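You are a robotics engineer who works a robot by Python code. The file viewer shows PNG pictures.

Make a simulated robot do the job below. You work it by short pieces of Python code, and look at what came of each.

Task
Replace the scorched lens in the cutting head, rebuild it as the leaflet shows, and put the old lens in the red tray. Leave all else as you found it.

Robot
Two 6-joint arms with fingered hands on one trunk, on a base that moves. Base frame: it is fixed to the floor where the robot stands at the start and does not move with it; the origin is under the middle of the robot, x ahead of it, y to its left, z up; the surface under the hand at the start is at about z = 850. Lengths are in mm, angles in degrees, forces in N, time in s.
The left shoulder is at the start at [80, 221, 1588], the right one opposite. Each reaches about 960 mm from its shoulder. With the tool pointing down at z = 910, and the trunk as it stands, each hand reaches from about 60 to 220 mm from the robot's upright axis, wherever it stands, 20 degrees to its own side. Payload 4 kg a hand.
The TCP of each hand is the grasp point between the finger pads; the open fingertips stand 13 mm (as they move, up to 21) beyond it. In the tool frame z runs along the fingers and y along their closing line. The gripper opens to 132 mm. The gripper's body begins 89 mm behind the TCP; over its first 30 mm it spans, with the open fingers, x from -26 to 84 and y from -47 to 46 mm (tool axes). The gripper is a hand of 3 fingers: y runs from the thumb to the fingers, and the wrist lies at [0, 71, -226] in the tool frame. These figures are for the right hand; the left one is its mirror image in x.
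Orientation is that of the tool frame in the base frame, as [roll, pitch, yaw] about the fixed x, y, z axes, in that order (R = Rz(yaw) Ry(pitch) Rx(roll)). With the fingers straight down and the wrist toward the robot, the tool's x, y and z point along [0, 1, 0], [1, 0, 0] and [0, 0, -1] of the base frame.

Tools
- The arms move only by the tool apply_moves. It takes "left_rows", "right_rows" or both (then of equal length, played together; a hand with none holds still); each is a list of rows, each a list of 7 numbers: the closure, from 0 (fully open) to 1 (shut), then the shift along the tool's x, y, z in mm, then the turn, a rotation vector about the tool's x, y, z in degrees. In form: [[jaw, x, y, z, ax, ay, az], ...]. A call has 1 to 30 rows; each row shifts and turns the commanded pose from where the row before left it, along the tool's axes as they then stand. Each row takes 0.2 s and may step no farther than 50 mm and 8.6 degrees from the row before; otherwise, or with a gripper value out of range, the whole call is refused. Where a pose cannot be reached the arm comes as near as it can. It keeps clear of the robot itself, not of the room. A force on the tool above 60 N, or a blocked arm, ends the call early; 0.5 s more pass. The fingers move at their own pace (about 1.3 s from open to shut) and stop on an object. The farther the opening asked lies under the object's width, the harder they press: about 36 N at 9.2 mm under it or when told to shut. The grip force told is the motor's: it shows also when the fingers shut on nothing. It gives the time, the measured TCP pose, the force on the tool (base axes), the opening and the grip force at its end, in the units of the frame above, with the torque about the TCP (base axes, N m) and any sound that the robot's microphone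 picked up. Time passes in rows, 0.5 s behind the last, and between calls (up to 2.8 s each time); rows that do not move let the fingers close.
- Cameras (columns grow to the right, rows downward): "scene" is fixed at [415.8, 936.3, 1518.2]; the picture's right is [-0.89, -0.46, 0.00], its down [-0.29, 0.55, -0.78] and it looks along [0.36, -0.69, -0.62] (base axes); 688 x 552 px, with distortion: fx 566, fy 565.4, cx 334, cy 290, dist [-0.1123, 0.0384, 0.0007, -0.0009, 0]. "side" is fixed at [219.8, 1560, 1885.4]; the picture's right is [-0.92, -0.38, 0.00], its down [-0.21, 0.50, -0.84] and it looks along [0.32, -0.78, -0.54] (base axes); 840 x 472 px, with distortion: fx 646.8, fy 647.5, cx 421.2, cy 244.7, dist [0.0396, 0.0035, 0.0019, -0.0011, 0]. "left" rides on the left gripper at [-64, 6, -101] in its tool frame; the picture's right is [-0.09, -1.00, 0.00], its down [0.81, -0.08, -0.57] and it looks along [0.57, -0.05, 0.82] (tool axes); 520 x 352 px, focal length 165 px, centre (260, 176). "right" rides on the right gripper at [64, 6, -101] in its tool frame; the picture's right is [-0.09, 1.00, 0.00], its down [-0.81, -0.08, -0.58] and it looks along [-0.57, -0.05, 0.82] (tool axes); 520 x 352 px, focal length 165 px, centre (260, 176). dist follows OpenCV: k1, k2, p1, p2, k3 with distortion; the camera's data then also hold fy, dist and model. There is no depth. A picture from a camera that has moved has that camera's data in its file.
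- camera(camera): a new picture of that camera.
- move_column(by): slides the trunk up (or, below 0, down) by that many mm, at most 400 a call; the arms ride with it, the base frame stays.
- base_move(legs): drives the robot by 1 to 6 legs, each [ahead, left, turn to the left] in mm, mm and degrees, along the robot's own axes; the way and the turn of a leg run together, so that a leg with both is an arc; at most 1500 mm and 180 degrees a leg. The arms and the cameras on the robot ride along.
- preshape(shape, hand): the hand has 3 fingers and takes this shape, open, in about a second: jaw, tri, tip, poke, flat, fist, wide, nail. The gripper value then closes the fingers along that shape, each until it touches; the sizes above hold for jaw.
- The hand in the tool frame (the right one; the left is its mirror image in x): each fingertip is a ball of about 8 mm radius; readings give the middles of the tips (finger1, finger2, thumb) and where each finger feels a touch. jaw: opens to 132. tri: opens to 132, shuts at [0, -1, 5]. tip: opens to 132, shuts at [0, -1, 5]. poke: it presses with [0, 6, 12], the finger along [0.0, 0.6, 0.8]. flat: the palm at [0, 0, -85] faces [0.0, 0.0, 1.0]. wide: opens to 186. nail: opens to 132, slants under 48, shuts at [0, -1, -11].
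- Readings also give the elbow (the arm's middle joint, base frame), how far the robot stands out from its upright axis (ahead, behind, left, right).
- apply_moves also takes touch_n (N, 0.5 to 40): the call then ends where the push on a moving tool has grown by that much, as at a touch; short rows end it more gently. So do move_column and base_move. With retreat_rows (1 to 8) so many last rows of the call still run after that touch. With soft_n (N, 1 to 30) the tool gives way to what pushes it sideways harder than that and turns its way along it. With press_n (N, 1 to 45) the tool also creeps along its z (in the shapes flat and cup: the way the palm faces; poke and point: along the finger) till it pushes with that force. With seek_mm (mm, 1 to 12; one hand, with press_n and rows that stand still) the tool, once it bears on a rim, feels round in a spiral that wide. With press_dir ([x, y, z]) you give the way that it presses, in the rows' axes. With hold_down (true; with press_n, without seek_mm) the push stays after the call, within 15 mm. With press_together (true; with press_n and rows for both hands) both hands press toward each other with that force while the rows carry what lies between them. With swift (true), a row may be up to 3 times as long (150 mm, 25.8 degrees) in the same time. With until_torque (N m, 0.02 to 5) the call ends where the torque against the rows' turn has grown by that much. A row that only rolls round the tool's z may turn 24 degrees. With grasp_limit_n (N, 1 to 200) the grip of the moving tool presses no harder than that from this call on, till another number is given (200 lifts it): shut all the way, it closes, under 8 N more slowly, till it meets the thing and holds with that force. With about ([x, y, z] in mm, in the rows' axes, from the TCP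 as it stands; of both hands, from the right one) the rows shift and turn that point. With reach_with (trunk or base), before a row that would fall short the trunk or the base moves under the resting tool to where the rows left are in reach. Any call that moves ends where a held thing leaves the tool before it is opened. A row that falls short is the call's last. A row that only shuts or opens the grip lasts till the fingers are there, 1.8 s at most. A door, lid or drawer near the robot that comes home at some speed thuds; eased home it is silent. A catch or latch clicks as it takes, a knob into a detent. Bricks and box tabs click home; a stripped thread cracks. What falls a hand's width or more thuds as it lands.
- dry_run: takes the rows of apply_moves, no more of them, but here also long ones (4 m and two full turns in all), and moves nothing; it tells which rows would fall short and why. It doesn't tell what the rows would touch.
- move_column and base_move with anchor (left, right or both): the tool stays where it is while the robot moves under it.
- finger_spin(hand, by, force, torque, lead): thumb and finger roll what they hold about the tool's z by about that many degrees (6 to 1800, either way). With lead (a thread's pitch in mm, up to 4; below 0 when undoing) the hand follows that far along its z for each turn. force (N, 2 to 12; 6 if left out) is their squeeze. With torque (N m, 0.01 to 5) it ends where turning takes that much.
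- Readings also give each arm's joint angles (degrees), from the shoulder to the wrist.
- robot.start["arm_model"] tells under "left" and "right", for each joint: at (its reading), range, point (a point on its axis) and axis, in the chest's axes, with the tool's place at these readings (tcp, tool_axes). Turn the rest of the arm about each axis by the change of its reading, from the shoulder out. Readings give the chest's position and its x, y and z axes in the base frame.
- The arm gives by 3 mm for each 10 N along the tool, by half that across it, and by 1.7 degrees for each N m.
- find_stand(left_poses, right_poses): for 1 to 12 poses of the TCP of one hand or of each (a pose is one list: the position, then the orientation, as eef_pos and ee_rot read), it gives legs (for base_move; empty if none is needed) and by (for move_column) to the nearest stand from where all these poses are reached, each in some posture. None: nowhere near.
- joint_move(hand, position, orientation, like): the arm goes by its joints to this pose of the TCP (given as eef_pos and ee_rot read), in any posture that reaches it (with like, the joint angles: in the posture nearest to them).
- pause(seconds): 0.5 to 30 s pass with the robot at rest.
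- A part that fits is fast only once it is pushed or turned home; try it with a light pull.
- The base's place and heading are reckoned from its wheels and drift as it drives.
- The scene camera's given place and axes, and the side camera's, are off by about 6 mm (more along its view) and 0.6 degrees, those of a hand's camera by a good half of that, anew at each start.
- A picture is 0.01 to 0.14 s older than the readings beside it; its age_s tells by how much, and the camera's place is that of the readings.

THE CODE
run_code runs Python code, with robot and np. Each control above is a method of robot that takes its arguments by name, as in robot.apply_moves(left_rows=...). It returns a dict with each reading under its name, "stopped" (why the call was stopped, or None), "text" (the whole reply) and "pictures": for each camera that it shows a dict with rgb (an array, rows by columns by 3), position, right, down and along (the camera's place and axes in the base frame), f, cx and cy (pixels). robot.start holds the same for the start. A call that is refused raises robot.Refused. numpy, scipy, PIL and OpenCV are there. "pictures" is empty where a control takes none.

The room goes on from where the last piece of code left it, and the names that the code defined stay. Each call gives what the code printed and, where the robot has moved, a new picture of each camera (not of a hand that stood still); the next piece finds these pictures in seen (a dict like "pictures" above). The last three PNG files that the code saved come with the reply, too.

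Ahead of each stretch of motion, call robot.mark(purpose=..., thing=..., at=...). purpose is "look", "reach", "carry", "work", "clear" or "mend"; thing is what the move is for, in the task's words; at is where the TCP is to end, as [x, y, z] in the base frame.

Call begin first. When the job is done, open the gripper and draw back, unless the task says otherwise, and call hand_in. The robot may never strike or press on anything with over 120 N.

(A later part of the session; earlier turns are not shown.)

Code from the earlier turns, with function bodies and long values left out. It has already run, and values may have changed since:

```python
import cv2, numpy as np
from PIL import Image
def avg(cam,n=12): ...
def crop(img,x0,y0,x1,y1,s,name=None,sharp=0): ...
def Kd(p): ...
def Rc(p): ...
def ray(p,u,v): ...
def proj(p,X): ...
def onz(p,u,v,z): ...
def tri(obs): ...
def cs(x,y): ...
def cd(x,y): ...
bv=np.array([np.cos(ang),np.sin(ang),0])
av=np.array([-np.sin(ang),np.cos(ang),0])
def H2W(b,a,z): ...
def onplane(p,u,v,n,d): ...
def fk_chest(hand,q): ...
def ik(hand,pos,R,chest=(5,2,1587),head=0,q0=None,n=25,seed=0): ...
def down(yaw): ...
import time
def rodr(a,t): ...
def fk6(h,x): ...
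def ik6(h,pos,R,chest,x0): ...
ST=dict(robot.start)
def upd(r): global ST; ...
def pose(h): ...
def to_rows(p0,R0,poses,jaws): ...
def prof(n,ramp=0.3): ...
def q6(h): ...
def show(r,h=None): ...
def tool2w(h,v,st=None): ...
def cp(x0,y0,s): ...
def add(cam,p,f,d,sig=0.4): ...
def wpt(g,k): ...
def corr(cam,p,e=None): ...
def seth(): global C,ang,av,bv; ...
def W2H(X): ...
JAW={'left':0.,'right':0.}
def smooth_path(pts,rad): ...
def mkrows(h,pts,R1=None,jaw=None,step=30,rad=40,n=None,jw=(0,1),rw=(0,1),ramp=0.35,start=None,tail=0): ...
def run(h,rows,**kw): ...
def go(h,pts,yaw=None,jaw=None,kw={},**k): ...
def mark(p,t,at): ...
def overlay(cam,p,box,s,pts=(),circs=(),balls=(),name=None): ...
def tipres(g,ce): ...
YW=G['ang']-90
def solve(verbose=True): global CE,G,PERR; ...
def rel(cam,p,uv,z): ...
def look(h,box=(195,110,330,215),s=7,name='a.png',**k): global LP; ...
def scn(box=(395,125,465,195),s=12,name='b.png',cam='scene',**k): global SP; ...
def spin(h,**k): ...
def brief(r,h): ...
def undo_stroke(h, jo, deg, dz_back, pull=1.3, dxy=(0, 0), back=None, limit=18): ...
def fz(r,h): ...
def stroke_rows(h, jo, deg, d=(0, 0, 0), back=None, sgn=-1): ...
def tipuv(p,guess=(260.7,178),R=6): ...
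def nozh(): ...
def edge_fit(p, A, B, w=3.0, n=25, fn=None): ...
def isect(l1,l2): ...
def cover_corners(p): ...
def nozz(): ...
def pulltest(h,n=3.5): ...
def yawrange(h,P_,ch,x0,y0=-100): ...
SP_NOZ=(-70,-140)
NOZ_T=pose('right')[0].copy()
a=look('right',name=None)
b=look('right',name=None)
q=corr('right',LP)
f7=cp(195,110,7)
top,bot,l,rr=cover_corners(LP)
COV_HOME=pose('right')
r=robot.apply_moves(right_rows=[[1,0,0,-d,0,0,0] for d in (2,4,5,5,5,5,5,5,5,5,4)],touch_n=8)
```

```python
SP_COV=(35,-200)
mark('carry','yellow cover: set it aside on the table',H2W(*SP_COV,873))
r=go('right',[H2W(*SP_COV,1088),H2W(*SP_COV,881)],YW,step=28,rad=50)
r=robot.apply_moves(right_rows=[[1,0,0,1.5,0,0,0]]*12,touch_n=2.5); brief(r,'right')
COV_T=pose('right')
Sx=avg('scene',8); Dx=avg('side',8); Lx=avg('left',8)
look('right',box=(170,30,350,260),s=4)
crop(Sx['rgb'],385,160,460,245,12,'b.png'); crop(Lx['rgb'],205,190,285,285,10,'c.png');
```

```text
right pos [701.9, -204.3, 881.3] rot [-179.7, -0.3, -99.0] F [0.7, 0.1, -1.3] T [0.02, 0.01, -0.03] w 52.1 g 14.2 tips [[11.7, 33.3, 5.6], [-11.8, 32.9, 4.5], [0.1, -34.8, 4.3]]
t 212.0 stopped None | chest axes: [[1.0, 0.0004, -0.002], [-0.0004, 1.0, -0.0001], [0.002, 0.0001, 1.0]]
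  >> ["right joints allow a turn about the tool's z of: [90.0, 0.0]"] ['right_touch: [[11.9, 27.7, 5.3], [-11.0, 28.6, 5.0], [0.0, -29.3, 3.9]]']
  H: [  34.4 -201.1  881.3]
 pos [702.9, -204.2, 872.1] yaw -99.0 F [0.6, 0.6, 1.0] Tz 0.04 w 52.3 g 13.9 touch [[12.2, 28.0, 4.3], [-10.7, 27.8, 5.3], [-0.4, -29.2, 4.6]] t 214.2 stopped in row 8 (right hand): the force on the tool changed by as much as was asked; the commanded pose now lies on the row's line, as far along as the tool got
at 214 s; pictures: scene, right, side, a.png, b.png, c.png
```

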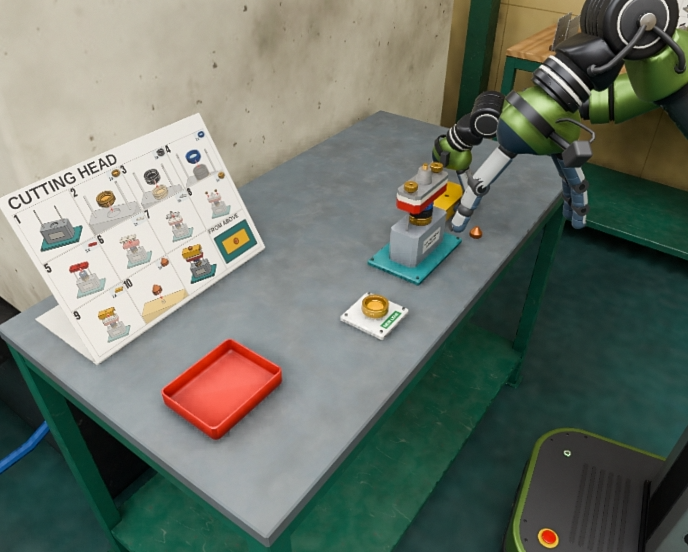

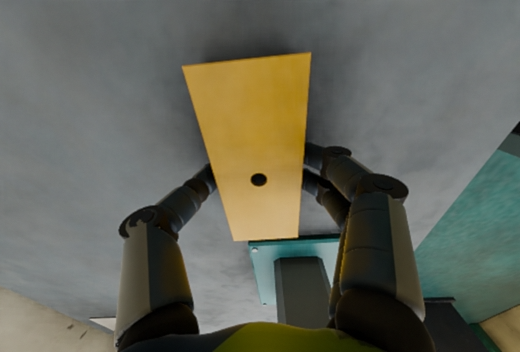

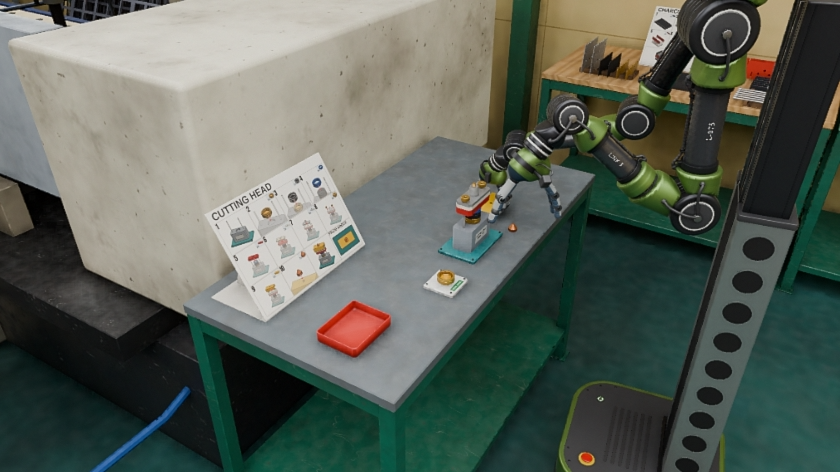

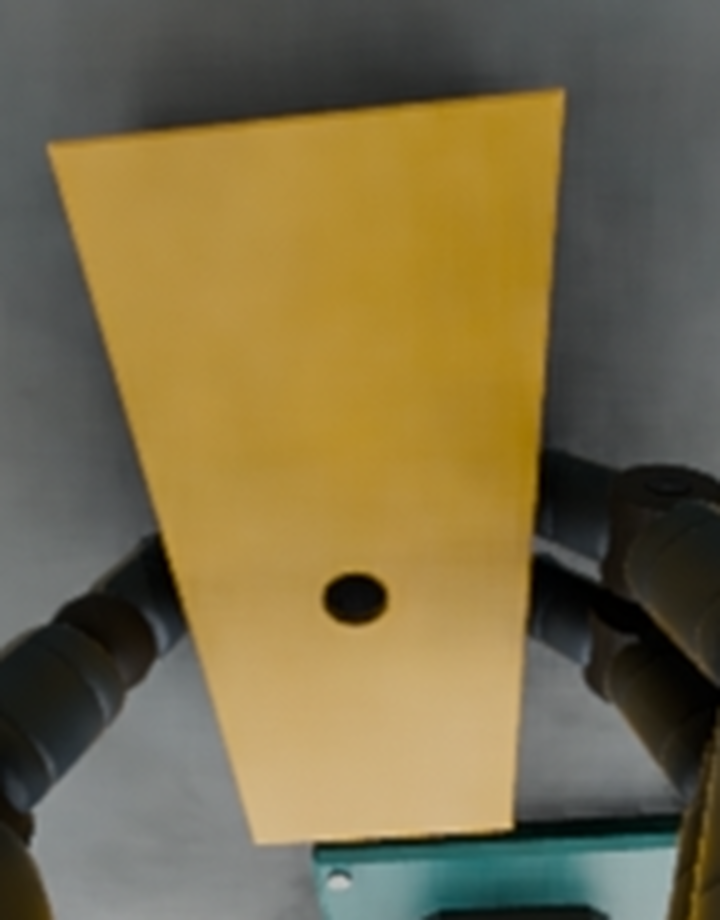

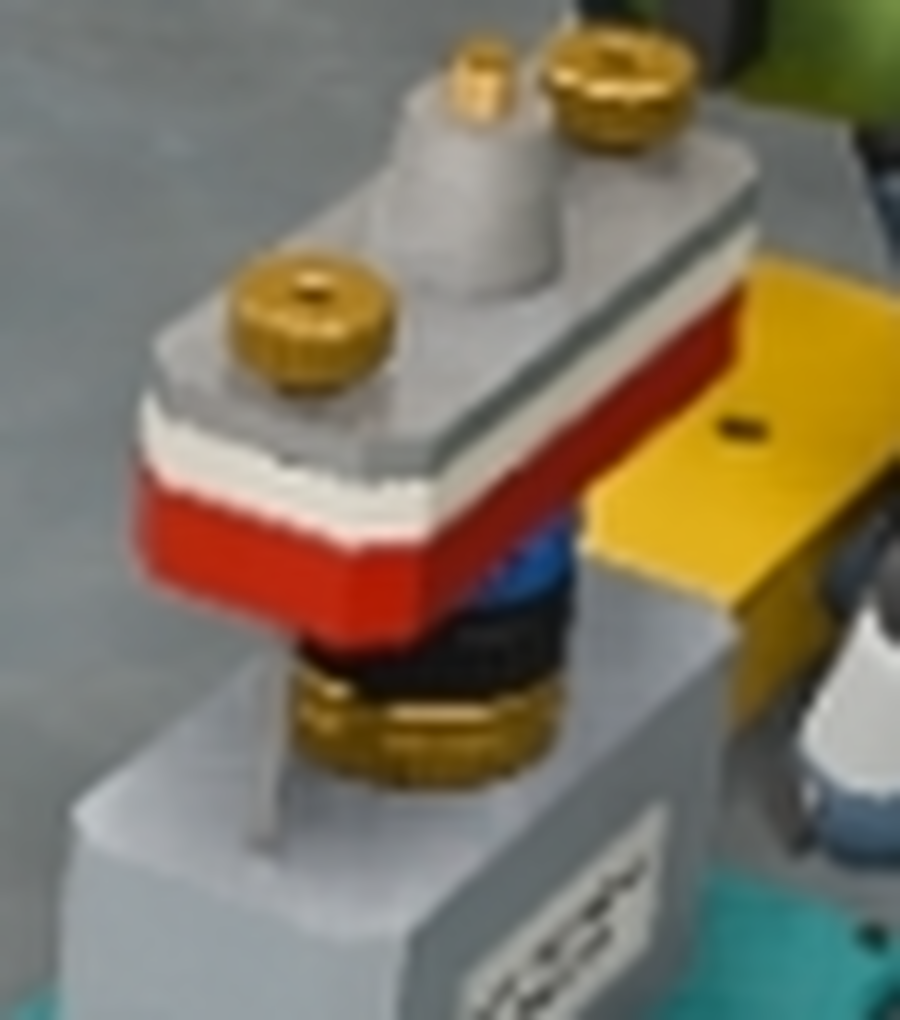

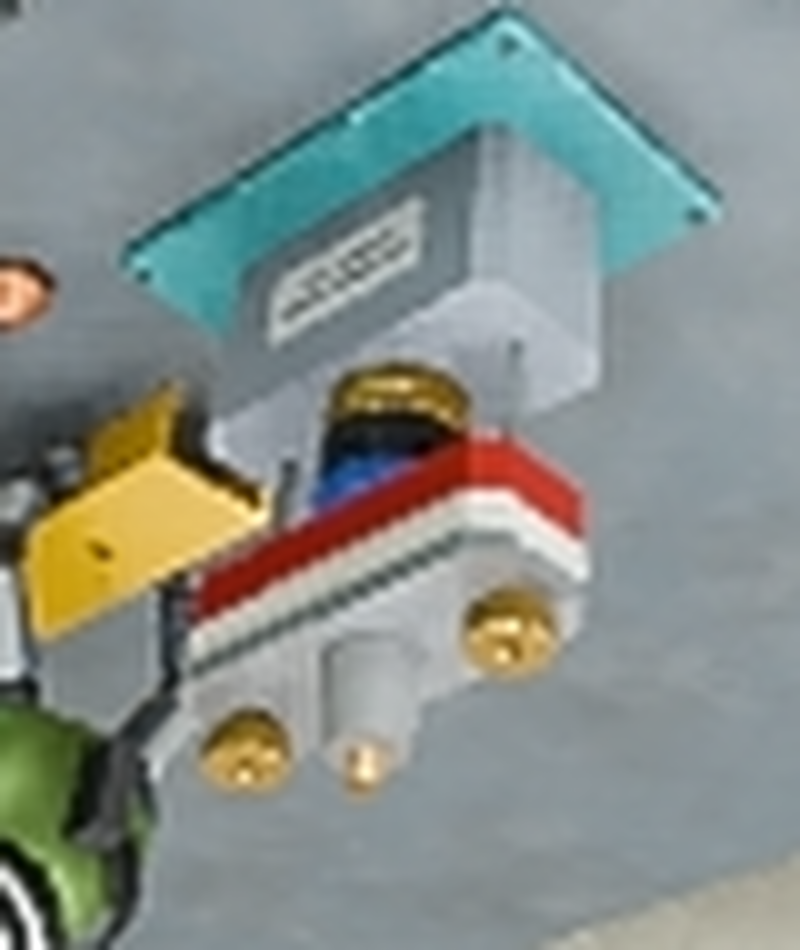

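```python
qs=corr('scene',Sx); ql=corr('left',Lx); f12=cp(385,160,12); f10=cp(205,190,10)
for nm,s_,l_ in (('nut+',(312,291),(512,645)),('nut-',(618,62),(246,764)),('stud',(483,55),(362,778)),('rod+',(262,843),(516,345))):
    X,e=tri([(qs,*f12(*s_)),(ql,*f10(*l_))]); print(nm,W2H(X),e,onplane(qs,*f12(*s_),bv,0))
# plate edges at the near corner (b=-24)
for nm,q_ in dict(greytop=(437,447),greybot=(433,478),whitebot=(428,535),redbot=(418,632)).items(): print(nm,onplane(qs,*f12(*q_),bv,-24.5))
for nm,q_ in dict(greytop=(757,185),greybot=(755,222),whitebot=(745,285),redbot=(738,365)).items(): print(nm,onplane(qs,*f12(*q_),bv,-24.5))
overlay('scene',Sx,(385,160,460,245),12,circs=[(H2W(0,s*50.5,z),13) for s in(1,-1) for z in (1031,1021)]+[(H2W(0,0,1043),12),(H2W(0,0,1015),16)]+[(H2W(0,0,z),22) for z in (935,948,964)],name='a.png');
```

```text
nut+ [   1.6   47.1 1030.2] [0.1, 0.1] [  -0.    50.3 1032.2]
nut- [   4.4  -59.  1026.9] [0.1, 0.1] [  -0.   -49.5 1031.8]
stud [   4.5   -9.3 1046.8] [0.4, 0.4] [  -0.     0.  1052.2]
rod+ [  3.2  44.5 928.3] [0.2, 0.2] [ -0.   50.4 932.4]
greytop [ -24.5   51.7 1013.9]
greybot [ -24.5   52.  1008.6]
whitebot [-24.5  51.7 998.5]
redbot [-24.5  51.7 981.2]
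greytop [ -24.5  -55.3 1014.8]
greybot [ -24.5  -56.4 1007.6]
whitebot [-24.5 -55.7 996.3]
redbot [-24.5 -57.1 980.8]
at 214 s; pictures: a.png
```

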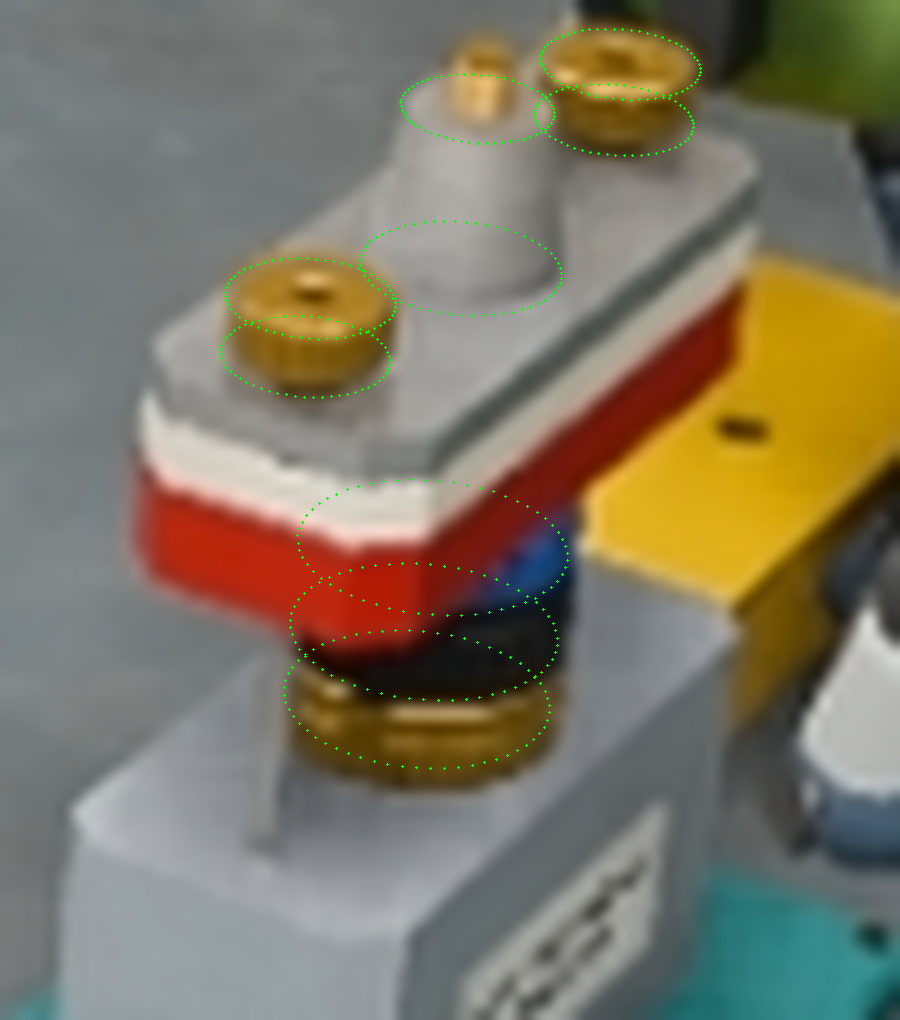

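```python
def clearance(a0,yaw,z,op=0):
    R=down(yaw); p=H2W(0,a0,z); m=1e9
    segs=[((s*12,20+op,5),(s*12,35+op,-18)) for s in (1,-1)]+[((0,-22-op,3.5),(0,-34-op,-19))]
    for A,B in segs:
        for t in np.linspace(0,1,12):
            X=W2H(p+R@(np.array(A)*(1-t)+np.array(B)*t)); rr=np.hypot(X[0],X[1]); rad=8.5 if t<1 else 11
            for (r0,zt) in ((13,1043),(4,1053)):
                m=min(m,np.hypot(max(0,rr-r0),max(0,X[2]-zt))-rad)
    return round(m,1)
for a0 in (50,-50):
    print(a0,[(y,clearance(a0,y,1033),clearance(a0,y,1036)) for y in (-72,-80,-130,-140,-150,-160,-170,-180,-190)])
```

```text
50 [(-72, np.float64(10.9), np.float64(10.9)), (-80, np.float64(13.8), np.float64(13.8)), (-130, np.float64(21.2), np.float64(21.5)), (-140, np.float64(15.6), np.float64(16.7)), (-150, np.float64(10.1), np.float64(11.5)), (-160, np.float64(5.1), np.float64(6.9)), (-170, np.float64(1.2), np.float64(3.3)), (-180, np.float64(-1.0), np.float64(0.6)), (-190, np.float64(-1.6), np.float64(-0.2))]
-50 [(-72, np.float64(22.9), np.float64(22.9)), (-80, np.float64(26.0), np.float64(26.0)), (-130, np.float64(9.5), np.float64(9.5)), (-140, np.float64(4.3), np.float64(4.8)), (-150, np.float64(-0.3), np.float64(0.6)), (-160, np.float64(-3.4), np.float64(-2.1)), (-170, np.float64(-4.2), np.float64(-2.7)), (-180, np.float64(-2.8), np.float64(-1.0)), (-190, np.float64(-1.1), np.float64(1.5))]
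at 214 s; pictures: none, as the robot has not moved
```

```python
mark('clear','yellow cover',COV_T[0]+[0,0,40])
r=robot.apply_moves(right_rows=[[0.45,0,0,0,0,0,0]]); JAW['right']=.45; upd(r)
COV_TPIC=avg('right',4)
mark('reach','right-hand knurled nut',H2W(0,-50,1033))
r=go('right',[H2W(*SP_COV,935),H2W(10,-130,1062),H2W(0,-50,1062),H2W(0,-50,1052)],-120,jaw=0.76,step=28,rad=[30,60,10],jw=(0.25,0.85),rw=(0.3,1),tail=2)
look('right',box=(190,110,330,260),s=7,circs=[(H2W(0,s*50,1032),13) for s in(1,-1)]+[(H2W(0,0,1053),4)]); scn(box=(395,135,465,215));
```

```text
right pos [692.1, -49.1, 1054.5] rot [179.7, 0.3, -120.0] F [0.5, -0.6, -0.5] T [-0.01, -0.02, -0.01] w 31.6 g 0.2 tips [[12.3, 24.0, 5.1], [-12.3, 22.2, 4.7], [-0.2, -24.3, 4.2]]
t 219.0 stopped None | chest axes: [[1.0, 0.0004, -0.0019], [-0.0004, 1.0, -0.0005], [0.0019, 0.0005, 1.0]]
  >> ["right joints allow a turn about the tool's z of: [60.0, -40.0]"] ['right_mean force: [0.24, 0.06, 0.21]']
  H: [  -0.5  -49.5 1054.5]
at 219 s; pictures: scene, right, side, a.png, b.png
```

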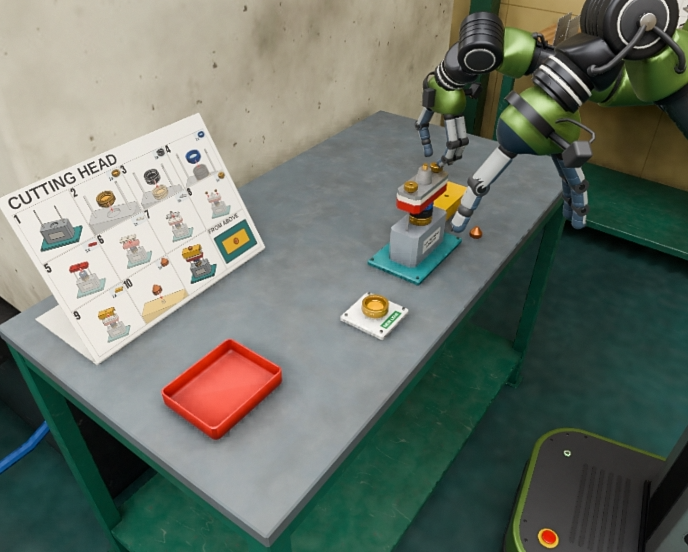

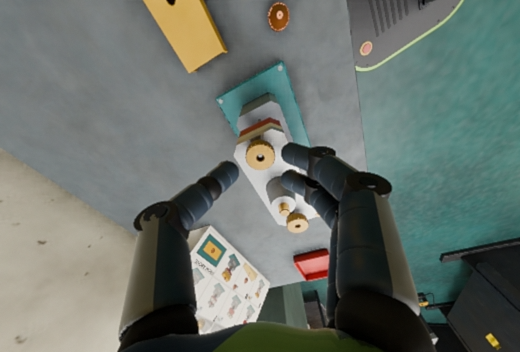

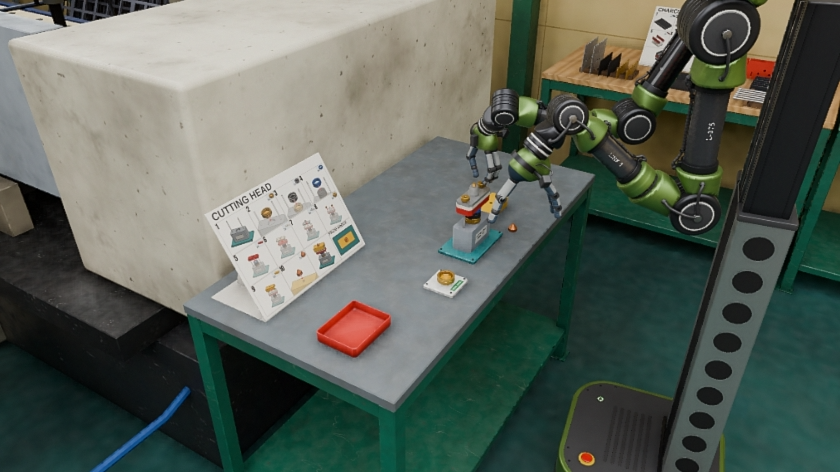

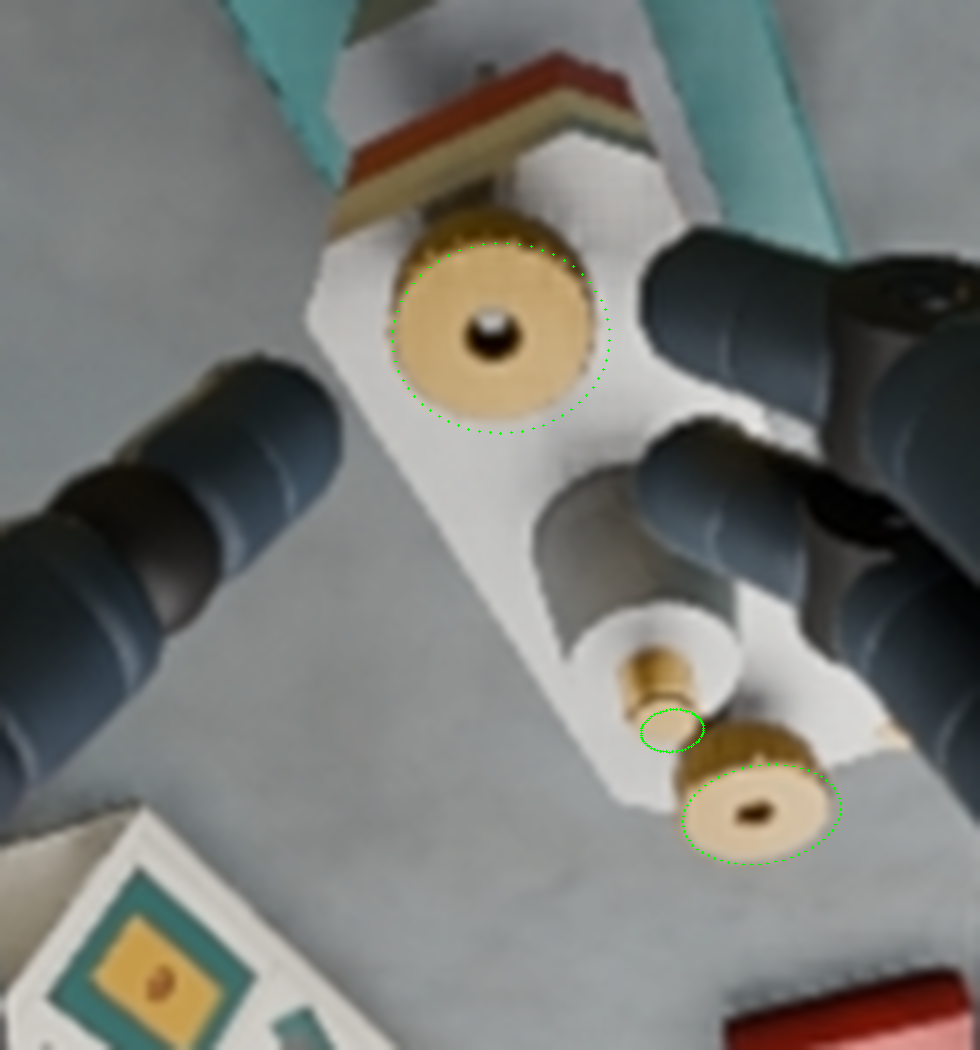

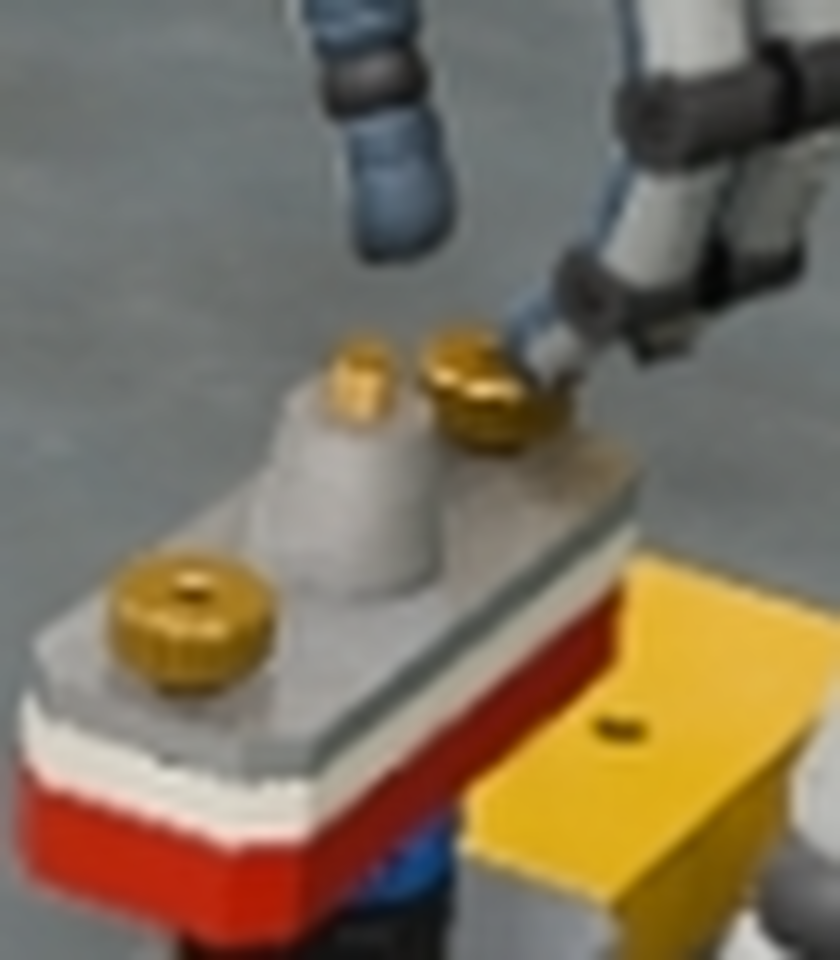

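```python
q=corr('right',LP); f=cp(190,110,7)
nm=onz(q,*f(493,333),1032); npl=onz(q,*f(755,812),1032); print(W2H(nm),W2H(npl),W2H(onz(q,*f(665,722),1053)))
NUTM=nm.copy(); NUTM[2]=1032.5
mark('reach','right-hand knurled nut',NUTM)
r=go('right',[NUTM],-138,jaw=0.78,step=8,tail=2)
def holeuv(p,guess,R=7):
    im=cv2.GaussianBlur(p['rgb'].astype(float).sum(2),(0,0),1.0); x,y=int(round(guess[0])),int(round(guess[1]))
    dog=(cv2.GaussianBlur(im,(0,0),5)-cv2.GaussianBlur(im,(0,0),1.5))[y-R:y+R+1,x-R:x+R+1]; j,i=np.unravel_index(dog.argmax(),dog.shape); x+=i-R;y+=j-R
    w=im[y-6:y+7,x-6:x+7]; w=np.maximum(0,np.percentile(w,75)*.8-w); yy,xx=np.mgrid[y-6:y+7,x-6:x+7]; return np.array([(w*xx).sum(),(w*yy).sum()])/w.sum()
look('right',circs=[(np.r_[pose('right')[0][:2],1032],12.3)]); scn(box=(395,135,465,215));
```

```text
[   0.3  -51.7 1032. ] [   0.6   48.4 1032. ] [   0.2   -2.  1053. ]
right pos [693.2, -52.3, 1031.9] rot [-179.9, -0.1, -138.1] F [-0.6, -0.7, 1.9] T [0.03, 0.03, 0.01] w 29.9 g 0.0 tips [[12.8, 23.0, 4.7], [-11.6, 22.1, 4.8], [0.3, -24.3, 4.0]]
t 220.9 stopped None | chest axes: [[1.0, 0.0004, -0.0016], [-0.0004, 1.0, -0.0006], [0.0016, 0.0006, 1.0]]
  >> ["right joints allow a turn about the tool's z of: [50.0, -60.0]"] ['right_mean force: [-0.19, -0.16, 2.22]', 'right_touch: [[9.9, 22.3, 13.3], [-12.0, 22.2, 13.6], -]']
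  H: [   1.1  -52.5 1031.9]
at 221 s; pictures: scene, right, side, a.png, b.png
```

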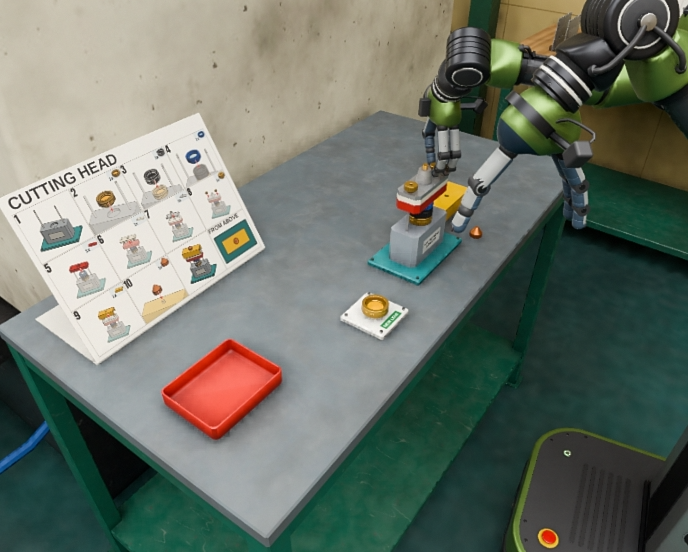

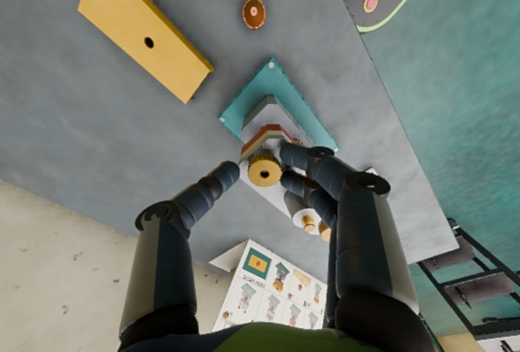

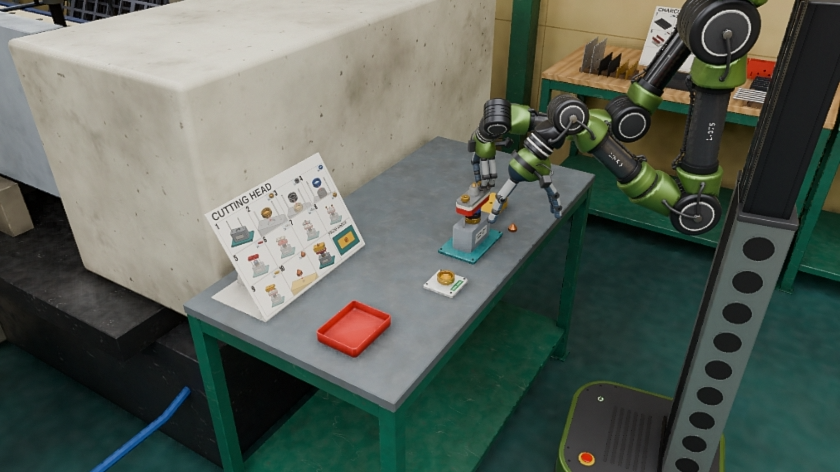

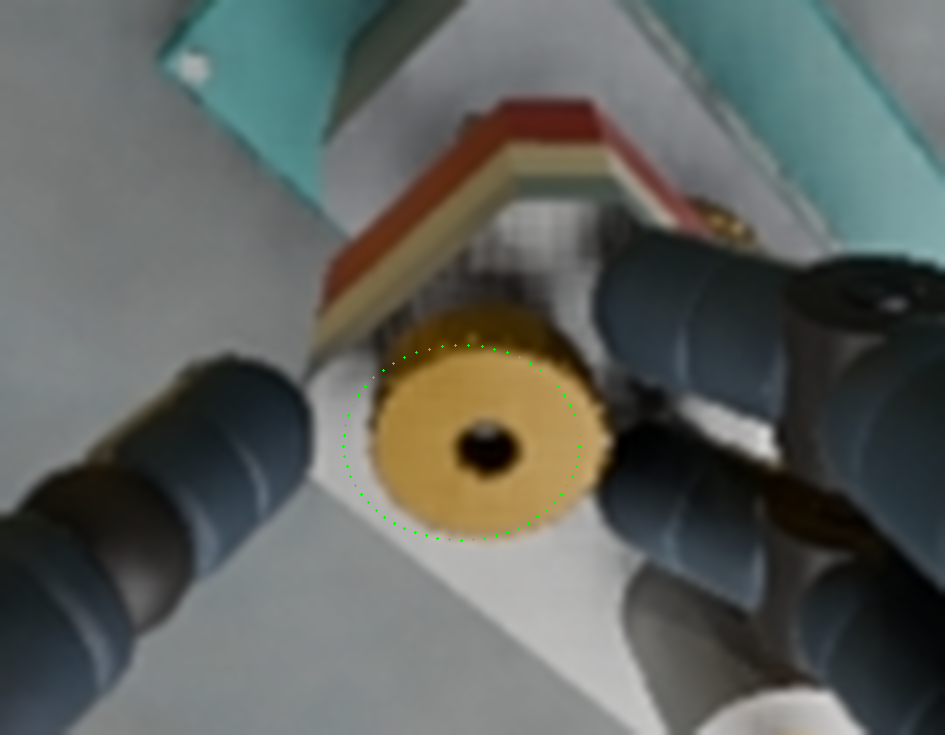

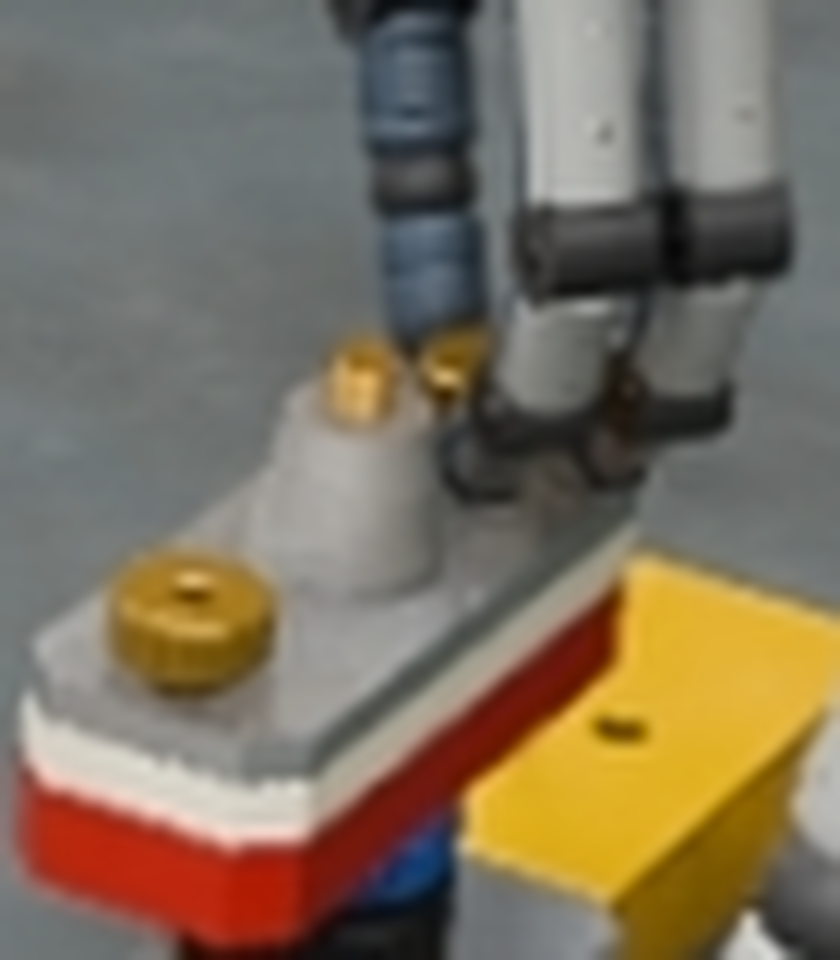

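```python
mark('work','unscrew the right-hand nut',NUTM+[0,0,1])
r=robot.apply_moves(right_rows=[[0.78,0,2.0,-1.5,0,0,0],[1,0,0,0,0,0,0],[1,0,0,0,0,0,0],[1,0,0,0,0,0,0],[1,0,0,0,0,0,-3],[1,0,0,0,0,0,-4]],grasp_limit_n=25); JAW['right']=1; brief(r,'right')
a=look('right',name=None,circs=[(np.r_[pose('right')[0][:2],1032],12.3)])
r=robot.apply_moves(right_rows=[[1,0,0,0,0,0,-d] for d in (6,12,14,12,6)]); brief(r,'right'); NM=57
b=look('right',name=None,circs=[(np.r_[pose('right')[0][:2],1032],12.3)]); Image.fromarray(np.hstack([a,b])).save('a.png'); scn(box=(395,135,465,215));
```

```text
pos [693.0, -52.9, 1032.9] yaw -131.2 F [2.0, 0.3, 0.1] Tz -0.05 w 17.5 g 25.2 touch [[7.5, 10.9, 4.0], [-9.1, 10.8, 5.2], [0.9, -9.7, 3.4]] t 223.4 None 
 pos [693.2, -48.8, 1032.3] yaw -81.0 F [2.7, 3.9, -0.6] Tz -0.05 w 17.4 g 24.7 touch [[7.5, 10.5, 4.1], [-7.9, 10.2, 3.2], [-0.1, -9.1, 3.3]] t 224.8 None
at 225 s; pictures: scene, right, side, a.png, b.png
```

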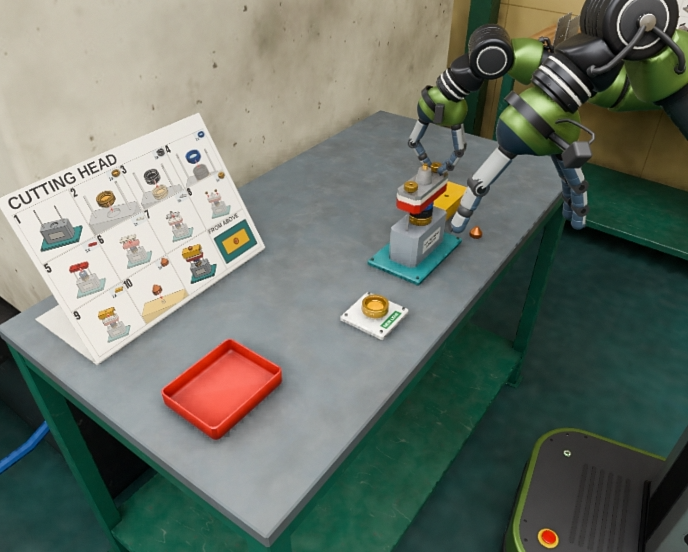

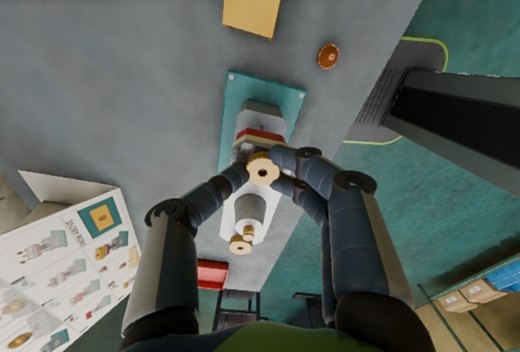

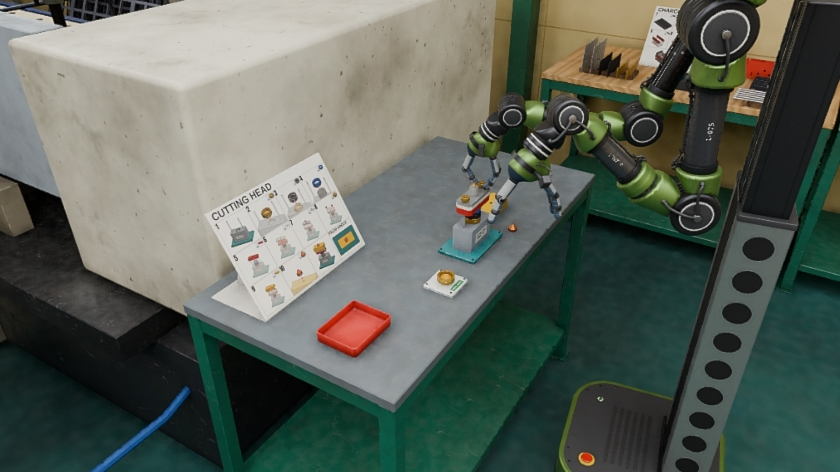

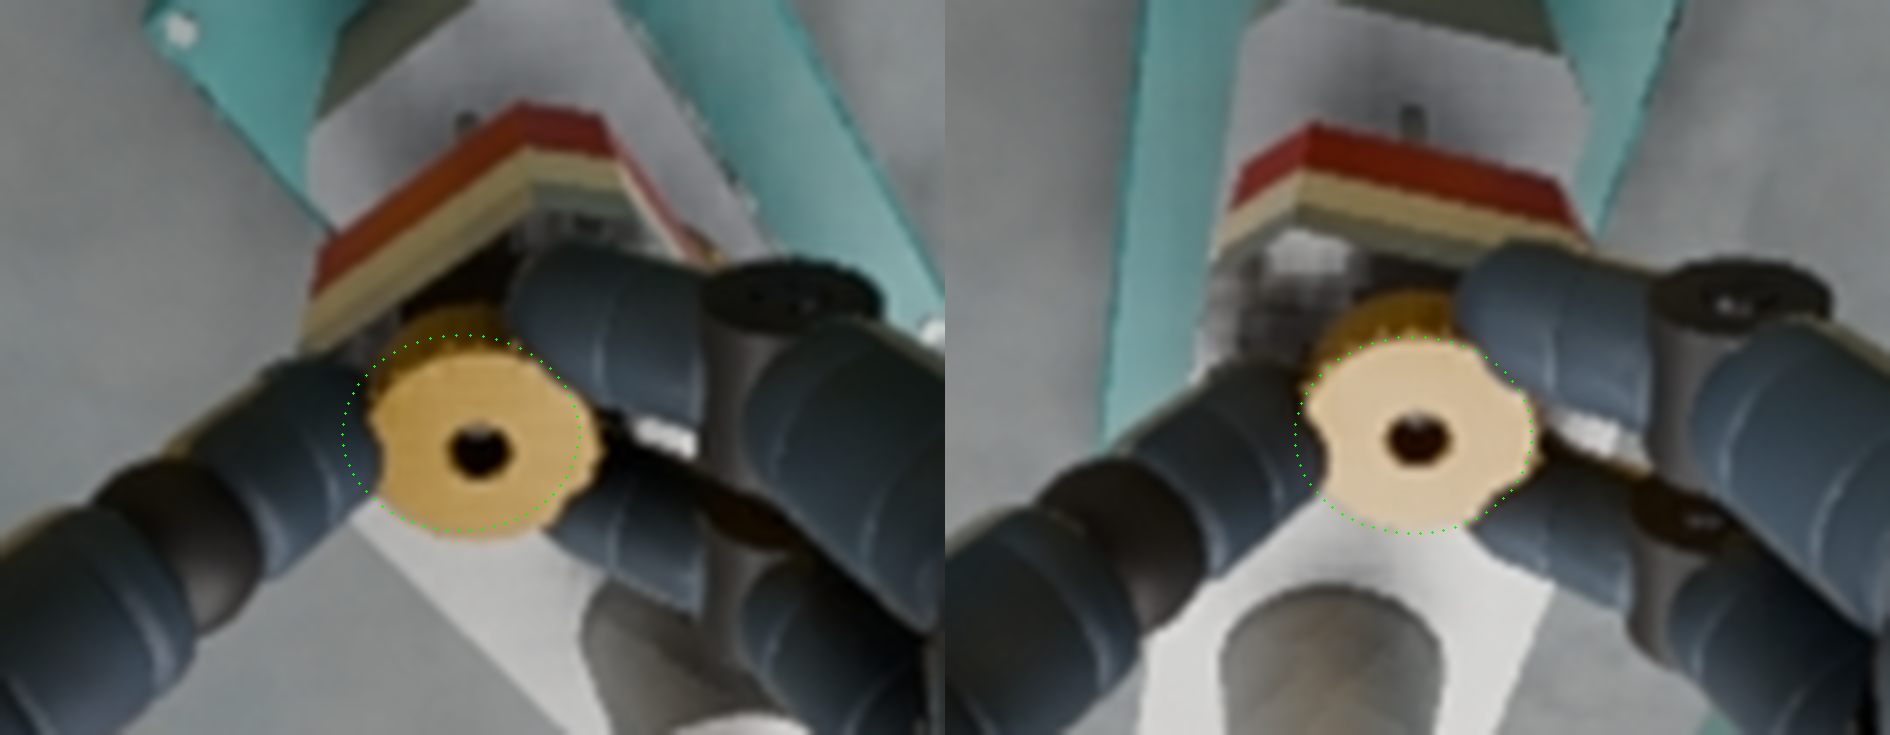

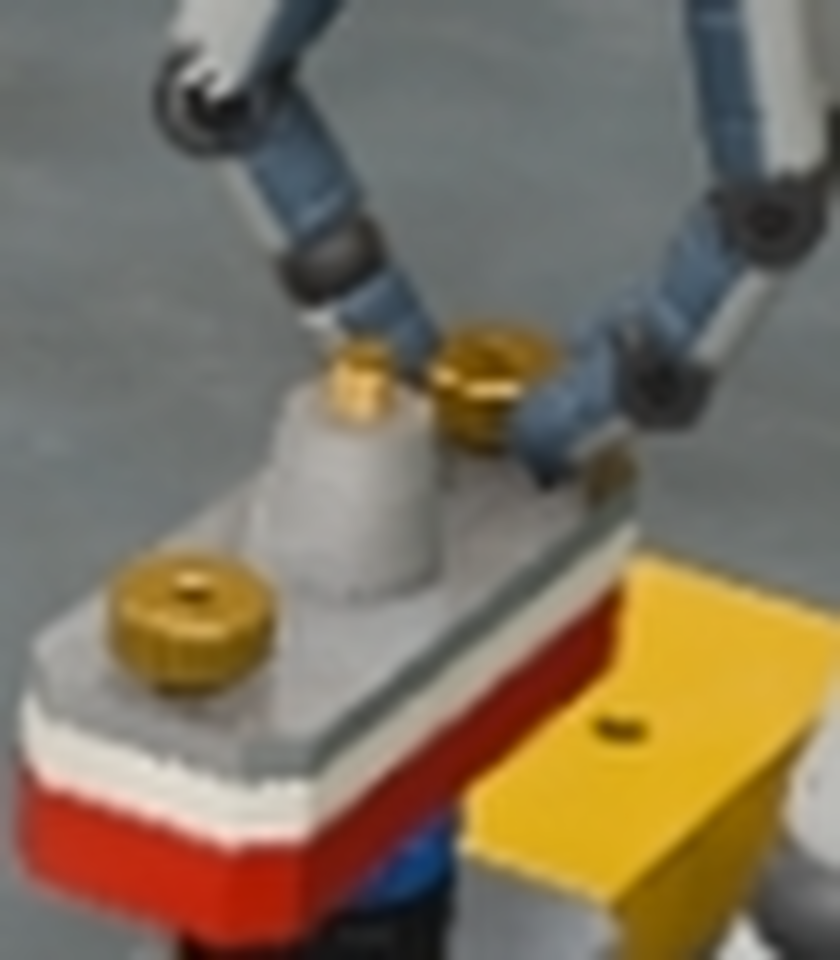

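```python
def nutedge(P_,col,rows_):
    return P_['rgb'].astype(float)[rows_[0]:rows_[1],col[0]:col[1]].mean(1)[:,2].round()
s0=avg('scene',6); print(nutedge(s0,(434,438),(159,175)))
t_=time.time(); r=spin('right',by=-360,force=8); print(time.time()-t_)
s1=avg('scene',6); print(nutedge(s1,(434,438),(159,175)))
look('right',circs=[(np.r_[pose('right')[0][:2],1032],12.3)]); scn(box=(395,135,465,215));
```

```text
[111. 106.  91.  62.  40.  11.   2.  19. 101.  22.  21.  30.  35.  29.  64.  80.]
right pos [692.7, -49.2, 1033.0] rot [179.3, -1.3, -123.5] F [1.8, -0.9, -0.8] T [-0.03, -0.08, -0.04] w 19.0 g 7.3 tips [[11.9, 15.7, 4.6], [-12.2, 13.7, 5.6], [0.4, -21.7, 3.9]]
t 295.4 stopped the grip shut on nothing | stopped: the grip shut on nothing
  >> ['right_touch: [[6.5, 12.1, 4.4], [-7.3, 8.6, 5.4], [-5.1, -22.4, 14.1]]', 'fingers rolled: -119.0', 'strokes: 5', 'stopped: the grip shut on nothing']
150.48905968666077
[112. 106.  90.  64.  54.  32.  26.  41.  56.  51.  49.  54.  68.  70.  63.  45.]
at 296 s; pictures: scene, right, side, a.png, b.png
```

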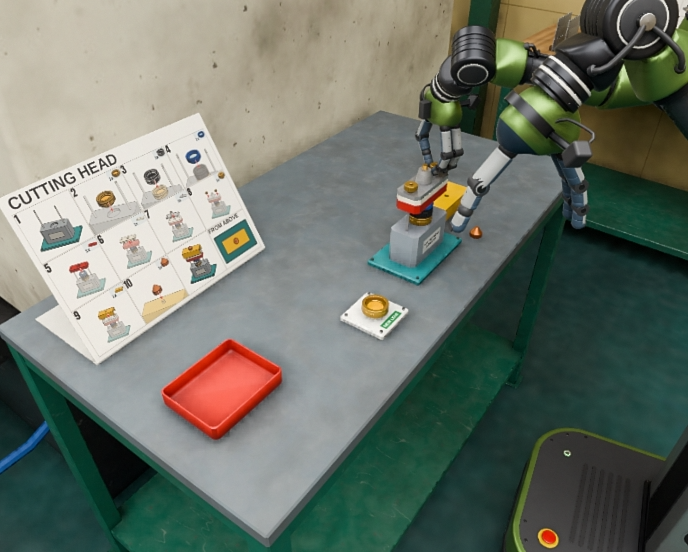

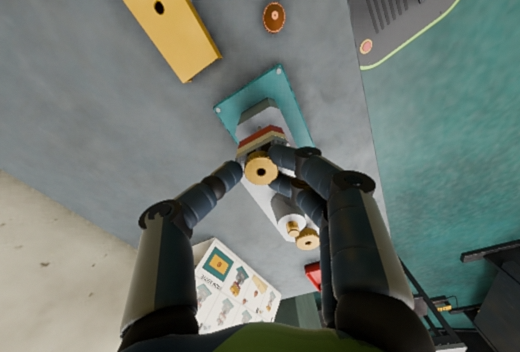

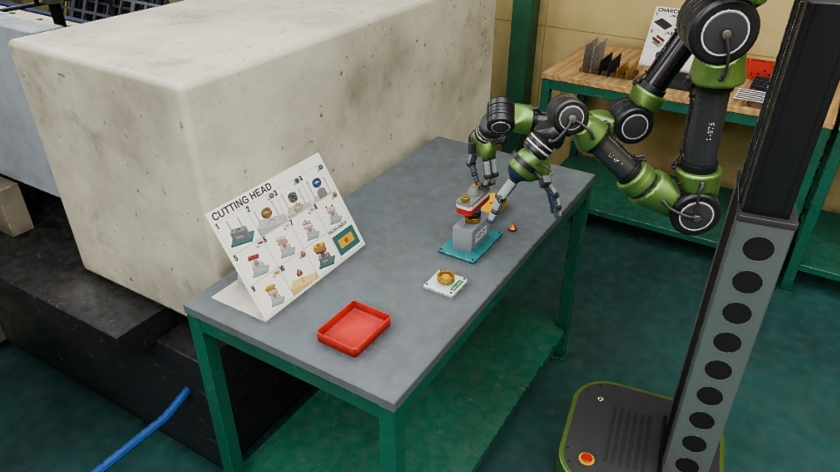

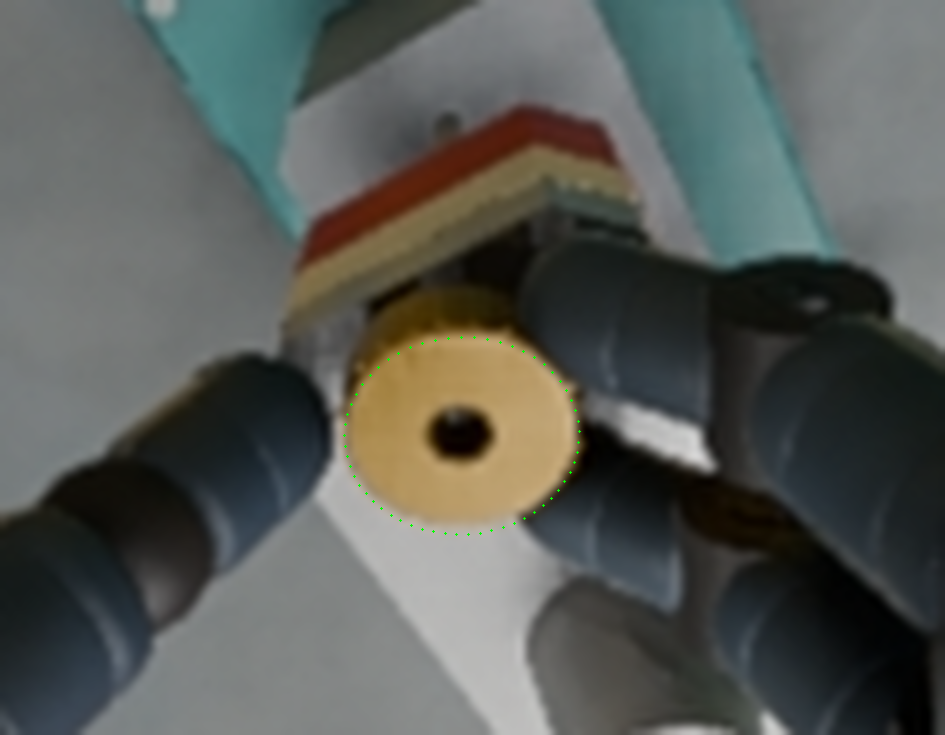

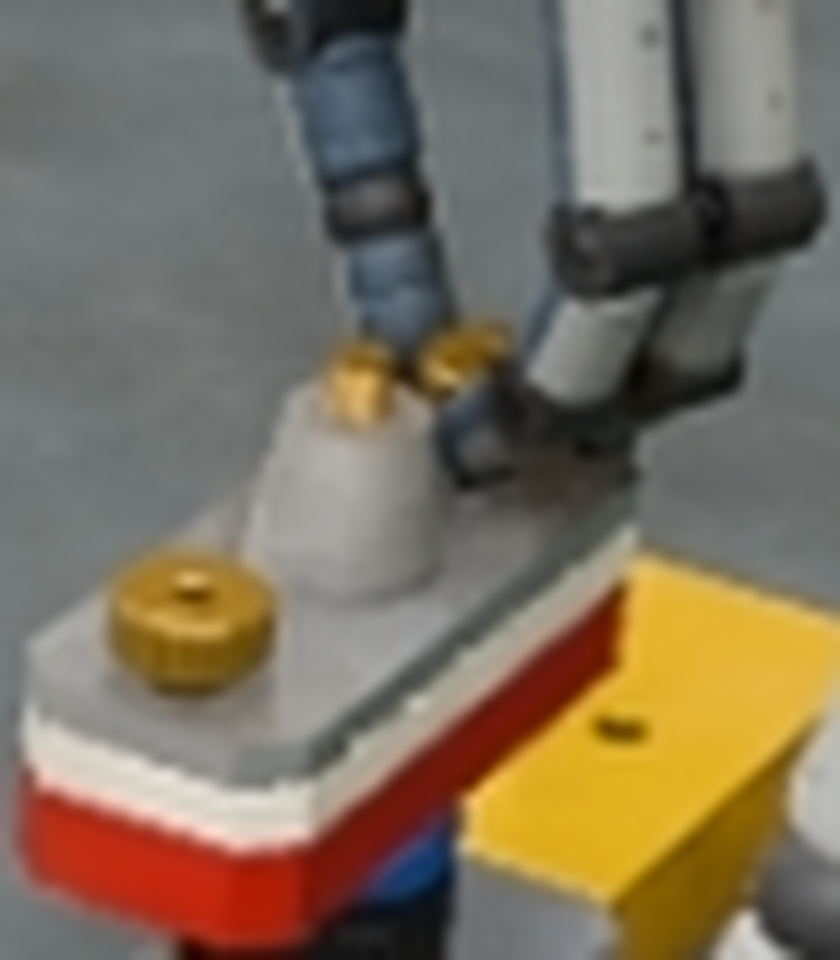

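```python
def shape(deg):
    n=4 if deg<=70 else (5 if deg<=90 else 6)
    return {4:np.array([.2,.34,.32,.14]),5:np.array([.14,.26,.26,.24,.10]),6:np.array([.1,.2,.22,.22,.18,.08])}[n]
def turn_rows(deg,jaw,d=None,R=None):
    # deg>0: clockwise from above
    rows=[]
    for s in shape(abs(deg)): rows.append([jaw,0,0,0,0,0,float(deg*s)])
    return rows
def strokes(n,deg,jo,dz=0.0,first_open=True):
    # n strokes; deg<0 undoes; dz = rise per stroke, made while the grip is open
    rows=[]
    for i in range(n):
        rows.append([jo,0,0,-dz,0,0,0]); rows+=turn_rows(-deg,jo); rows.append([1,0,0,0,0,0,0]); rows+=turn_rows(deg,1)
    return rows
def nuth(a0):
    p=avg('right',4); q=corr('right',p); t=holeuv(p,(261,172)); return t
mark('work','unscrew the right-hand nut',[693.3,-49.8,1036])
JAW['right']=0.78
rows=[[0.78,0,0,0,0,0,0]]+mkrows('right',[[693.3,-49.8,1034.5]],down(-139),0.78,n=3)+[[1,0,0,0,0,0,0]]+turn_rows(-58,1)+strokes(2,-58,0.8)
r=robot.apply_moves(right_rows=rows,grasp_limit_n=12); JAW['right']=1; brief(r,'right'); NM+=119+58*3; print(NM,nuth(-50))
r=robot.apply_moves(right_rows=strokes(3,-58,0.8,0.1)); brief(r,'right'); NM+=58*3; print(NM,nuth(-50))
s1=avg('scene',6); print(nutedge(s1,(434,438),(159,175)))
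look('right',circs=[(np.r_[pose('right')[0][:2],1032],12.3)]); scn(box=(395,135,465,215));
```

```text
pos [692.3, -48.9, 1034.1] yaw -80.9 F [-1.2, 2.2, 0.0] Tz -0.04 w 15.8 g 11.8 touch [[6.5, 12.1, 4.6], [-7.5, 9.6, 4.0], [1.1, -8.6, 3.3]] t 306.4 None 
350 [262.3 171.3]
 pos [692.9, -47.1, 1033.9] yaw -81.1 F [-0.3, 3.2, -0.4] Tz -0.03 w 15.4 g 11.5 touch [[8.3, 10.7, 4.9], [-6.5, 9.4, 4.4], [0.0, -10.8, 4.6]] t 316.6 None 
524 [261.4 170.8]
[109. 100.  77.  43.  38.  10.   5.  31.  84.  22.  23.  31.  24.  35.  60.  77.]
at 317 s; pictures: scene, right, side, a.png, b.png
```

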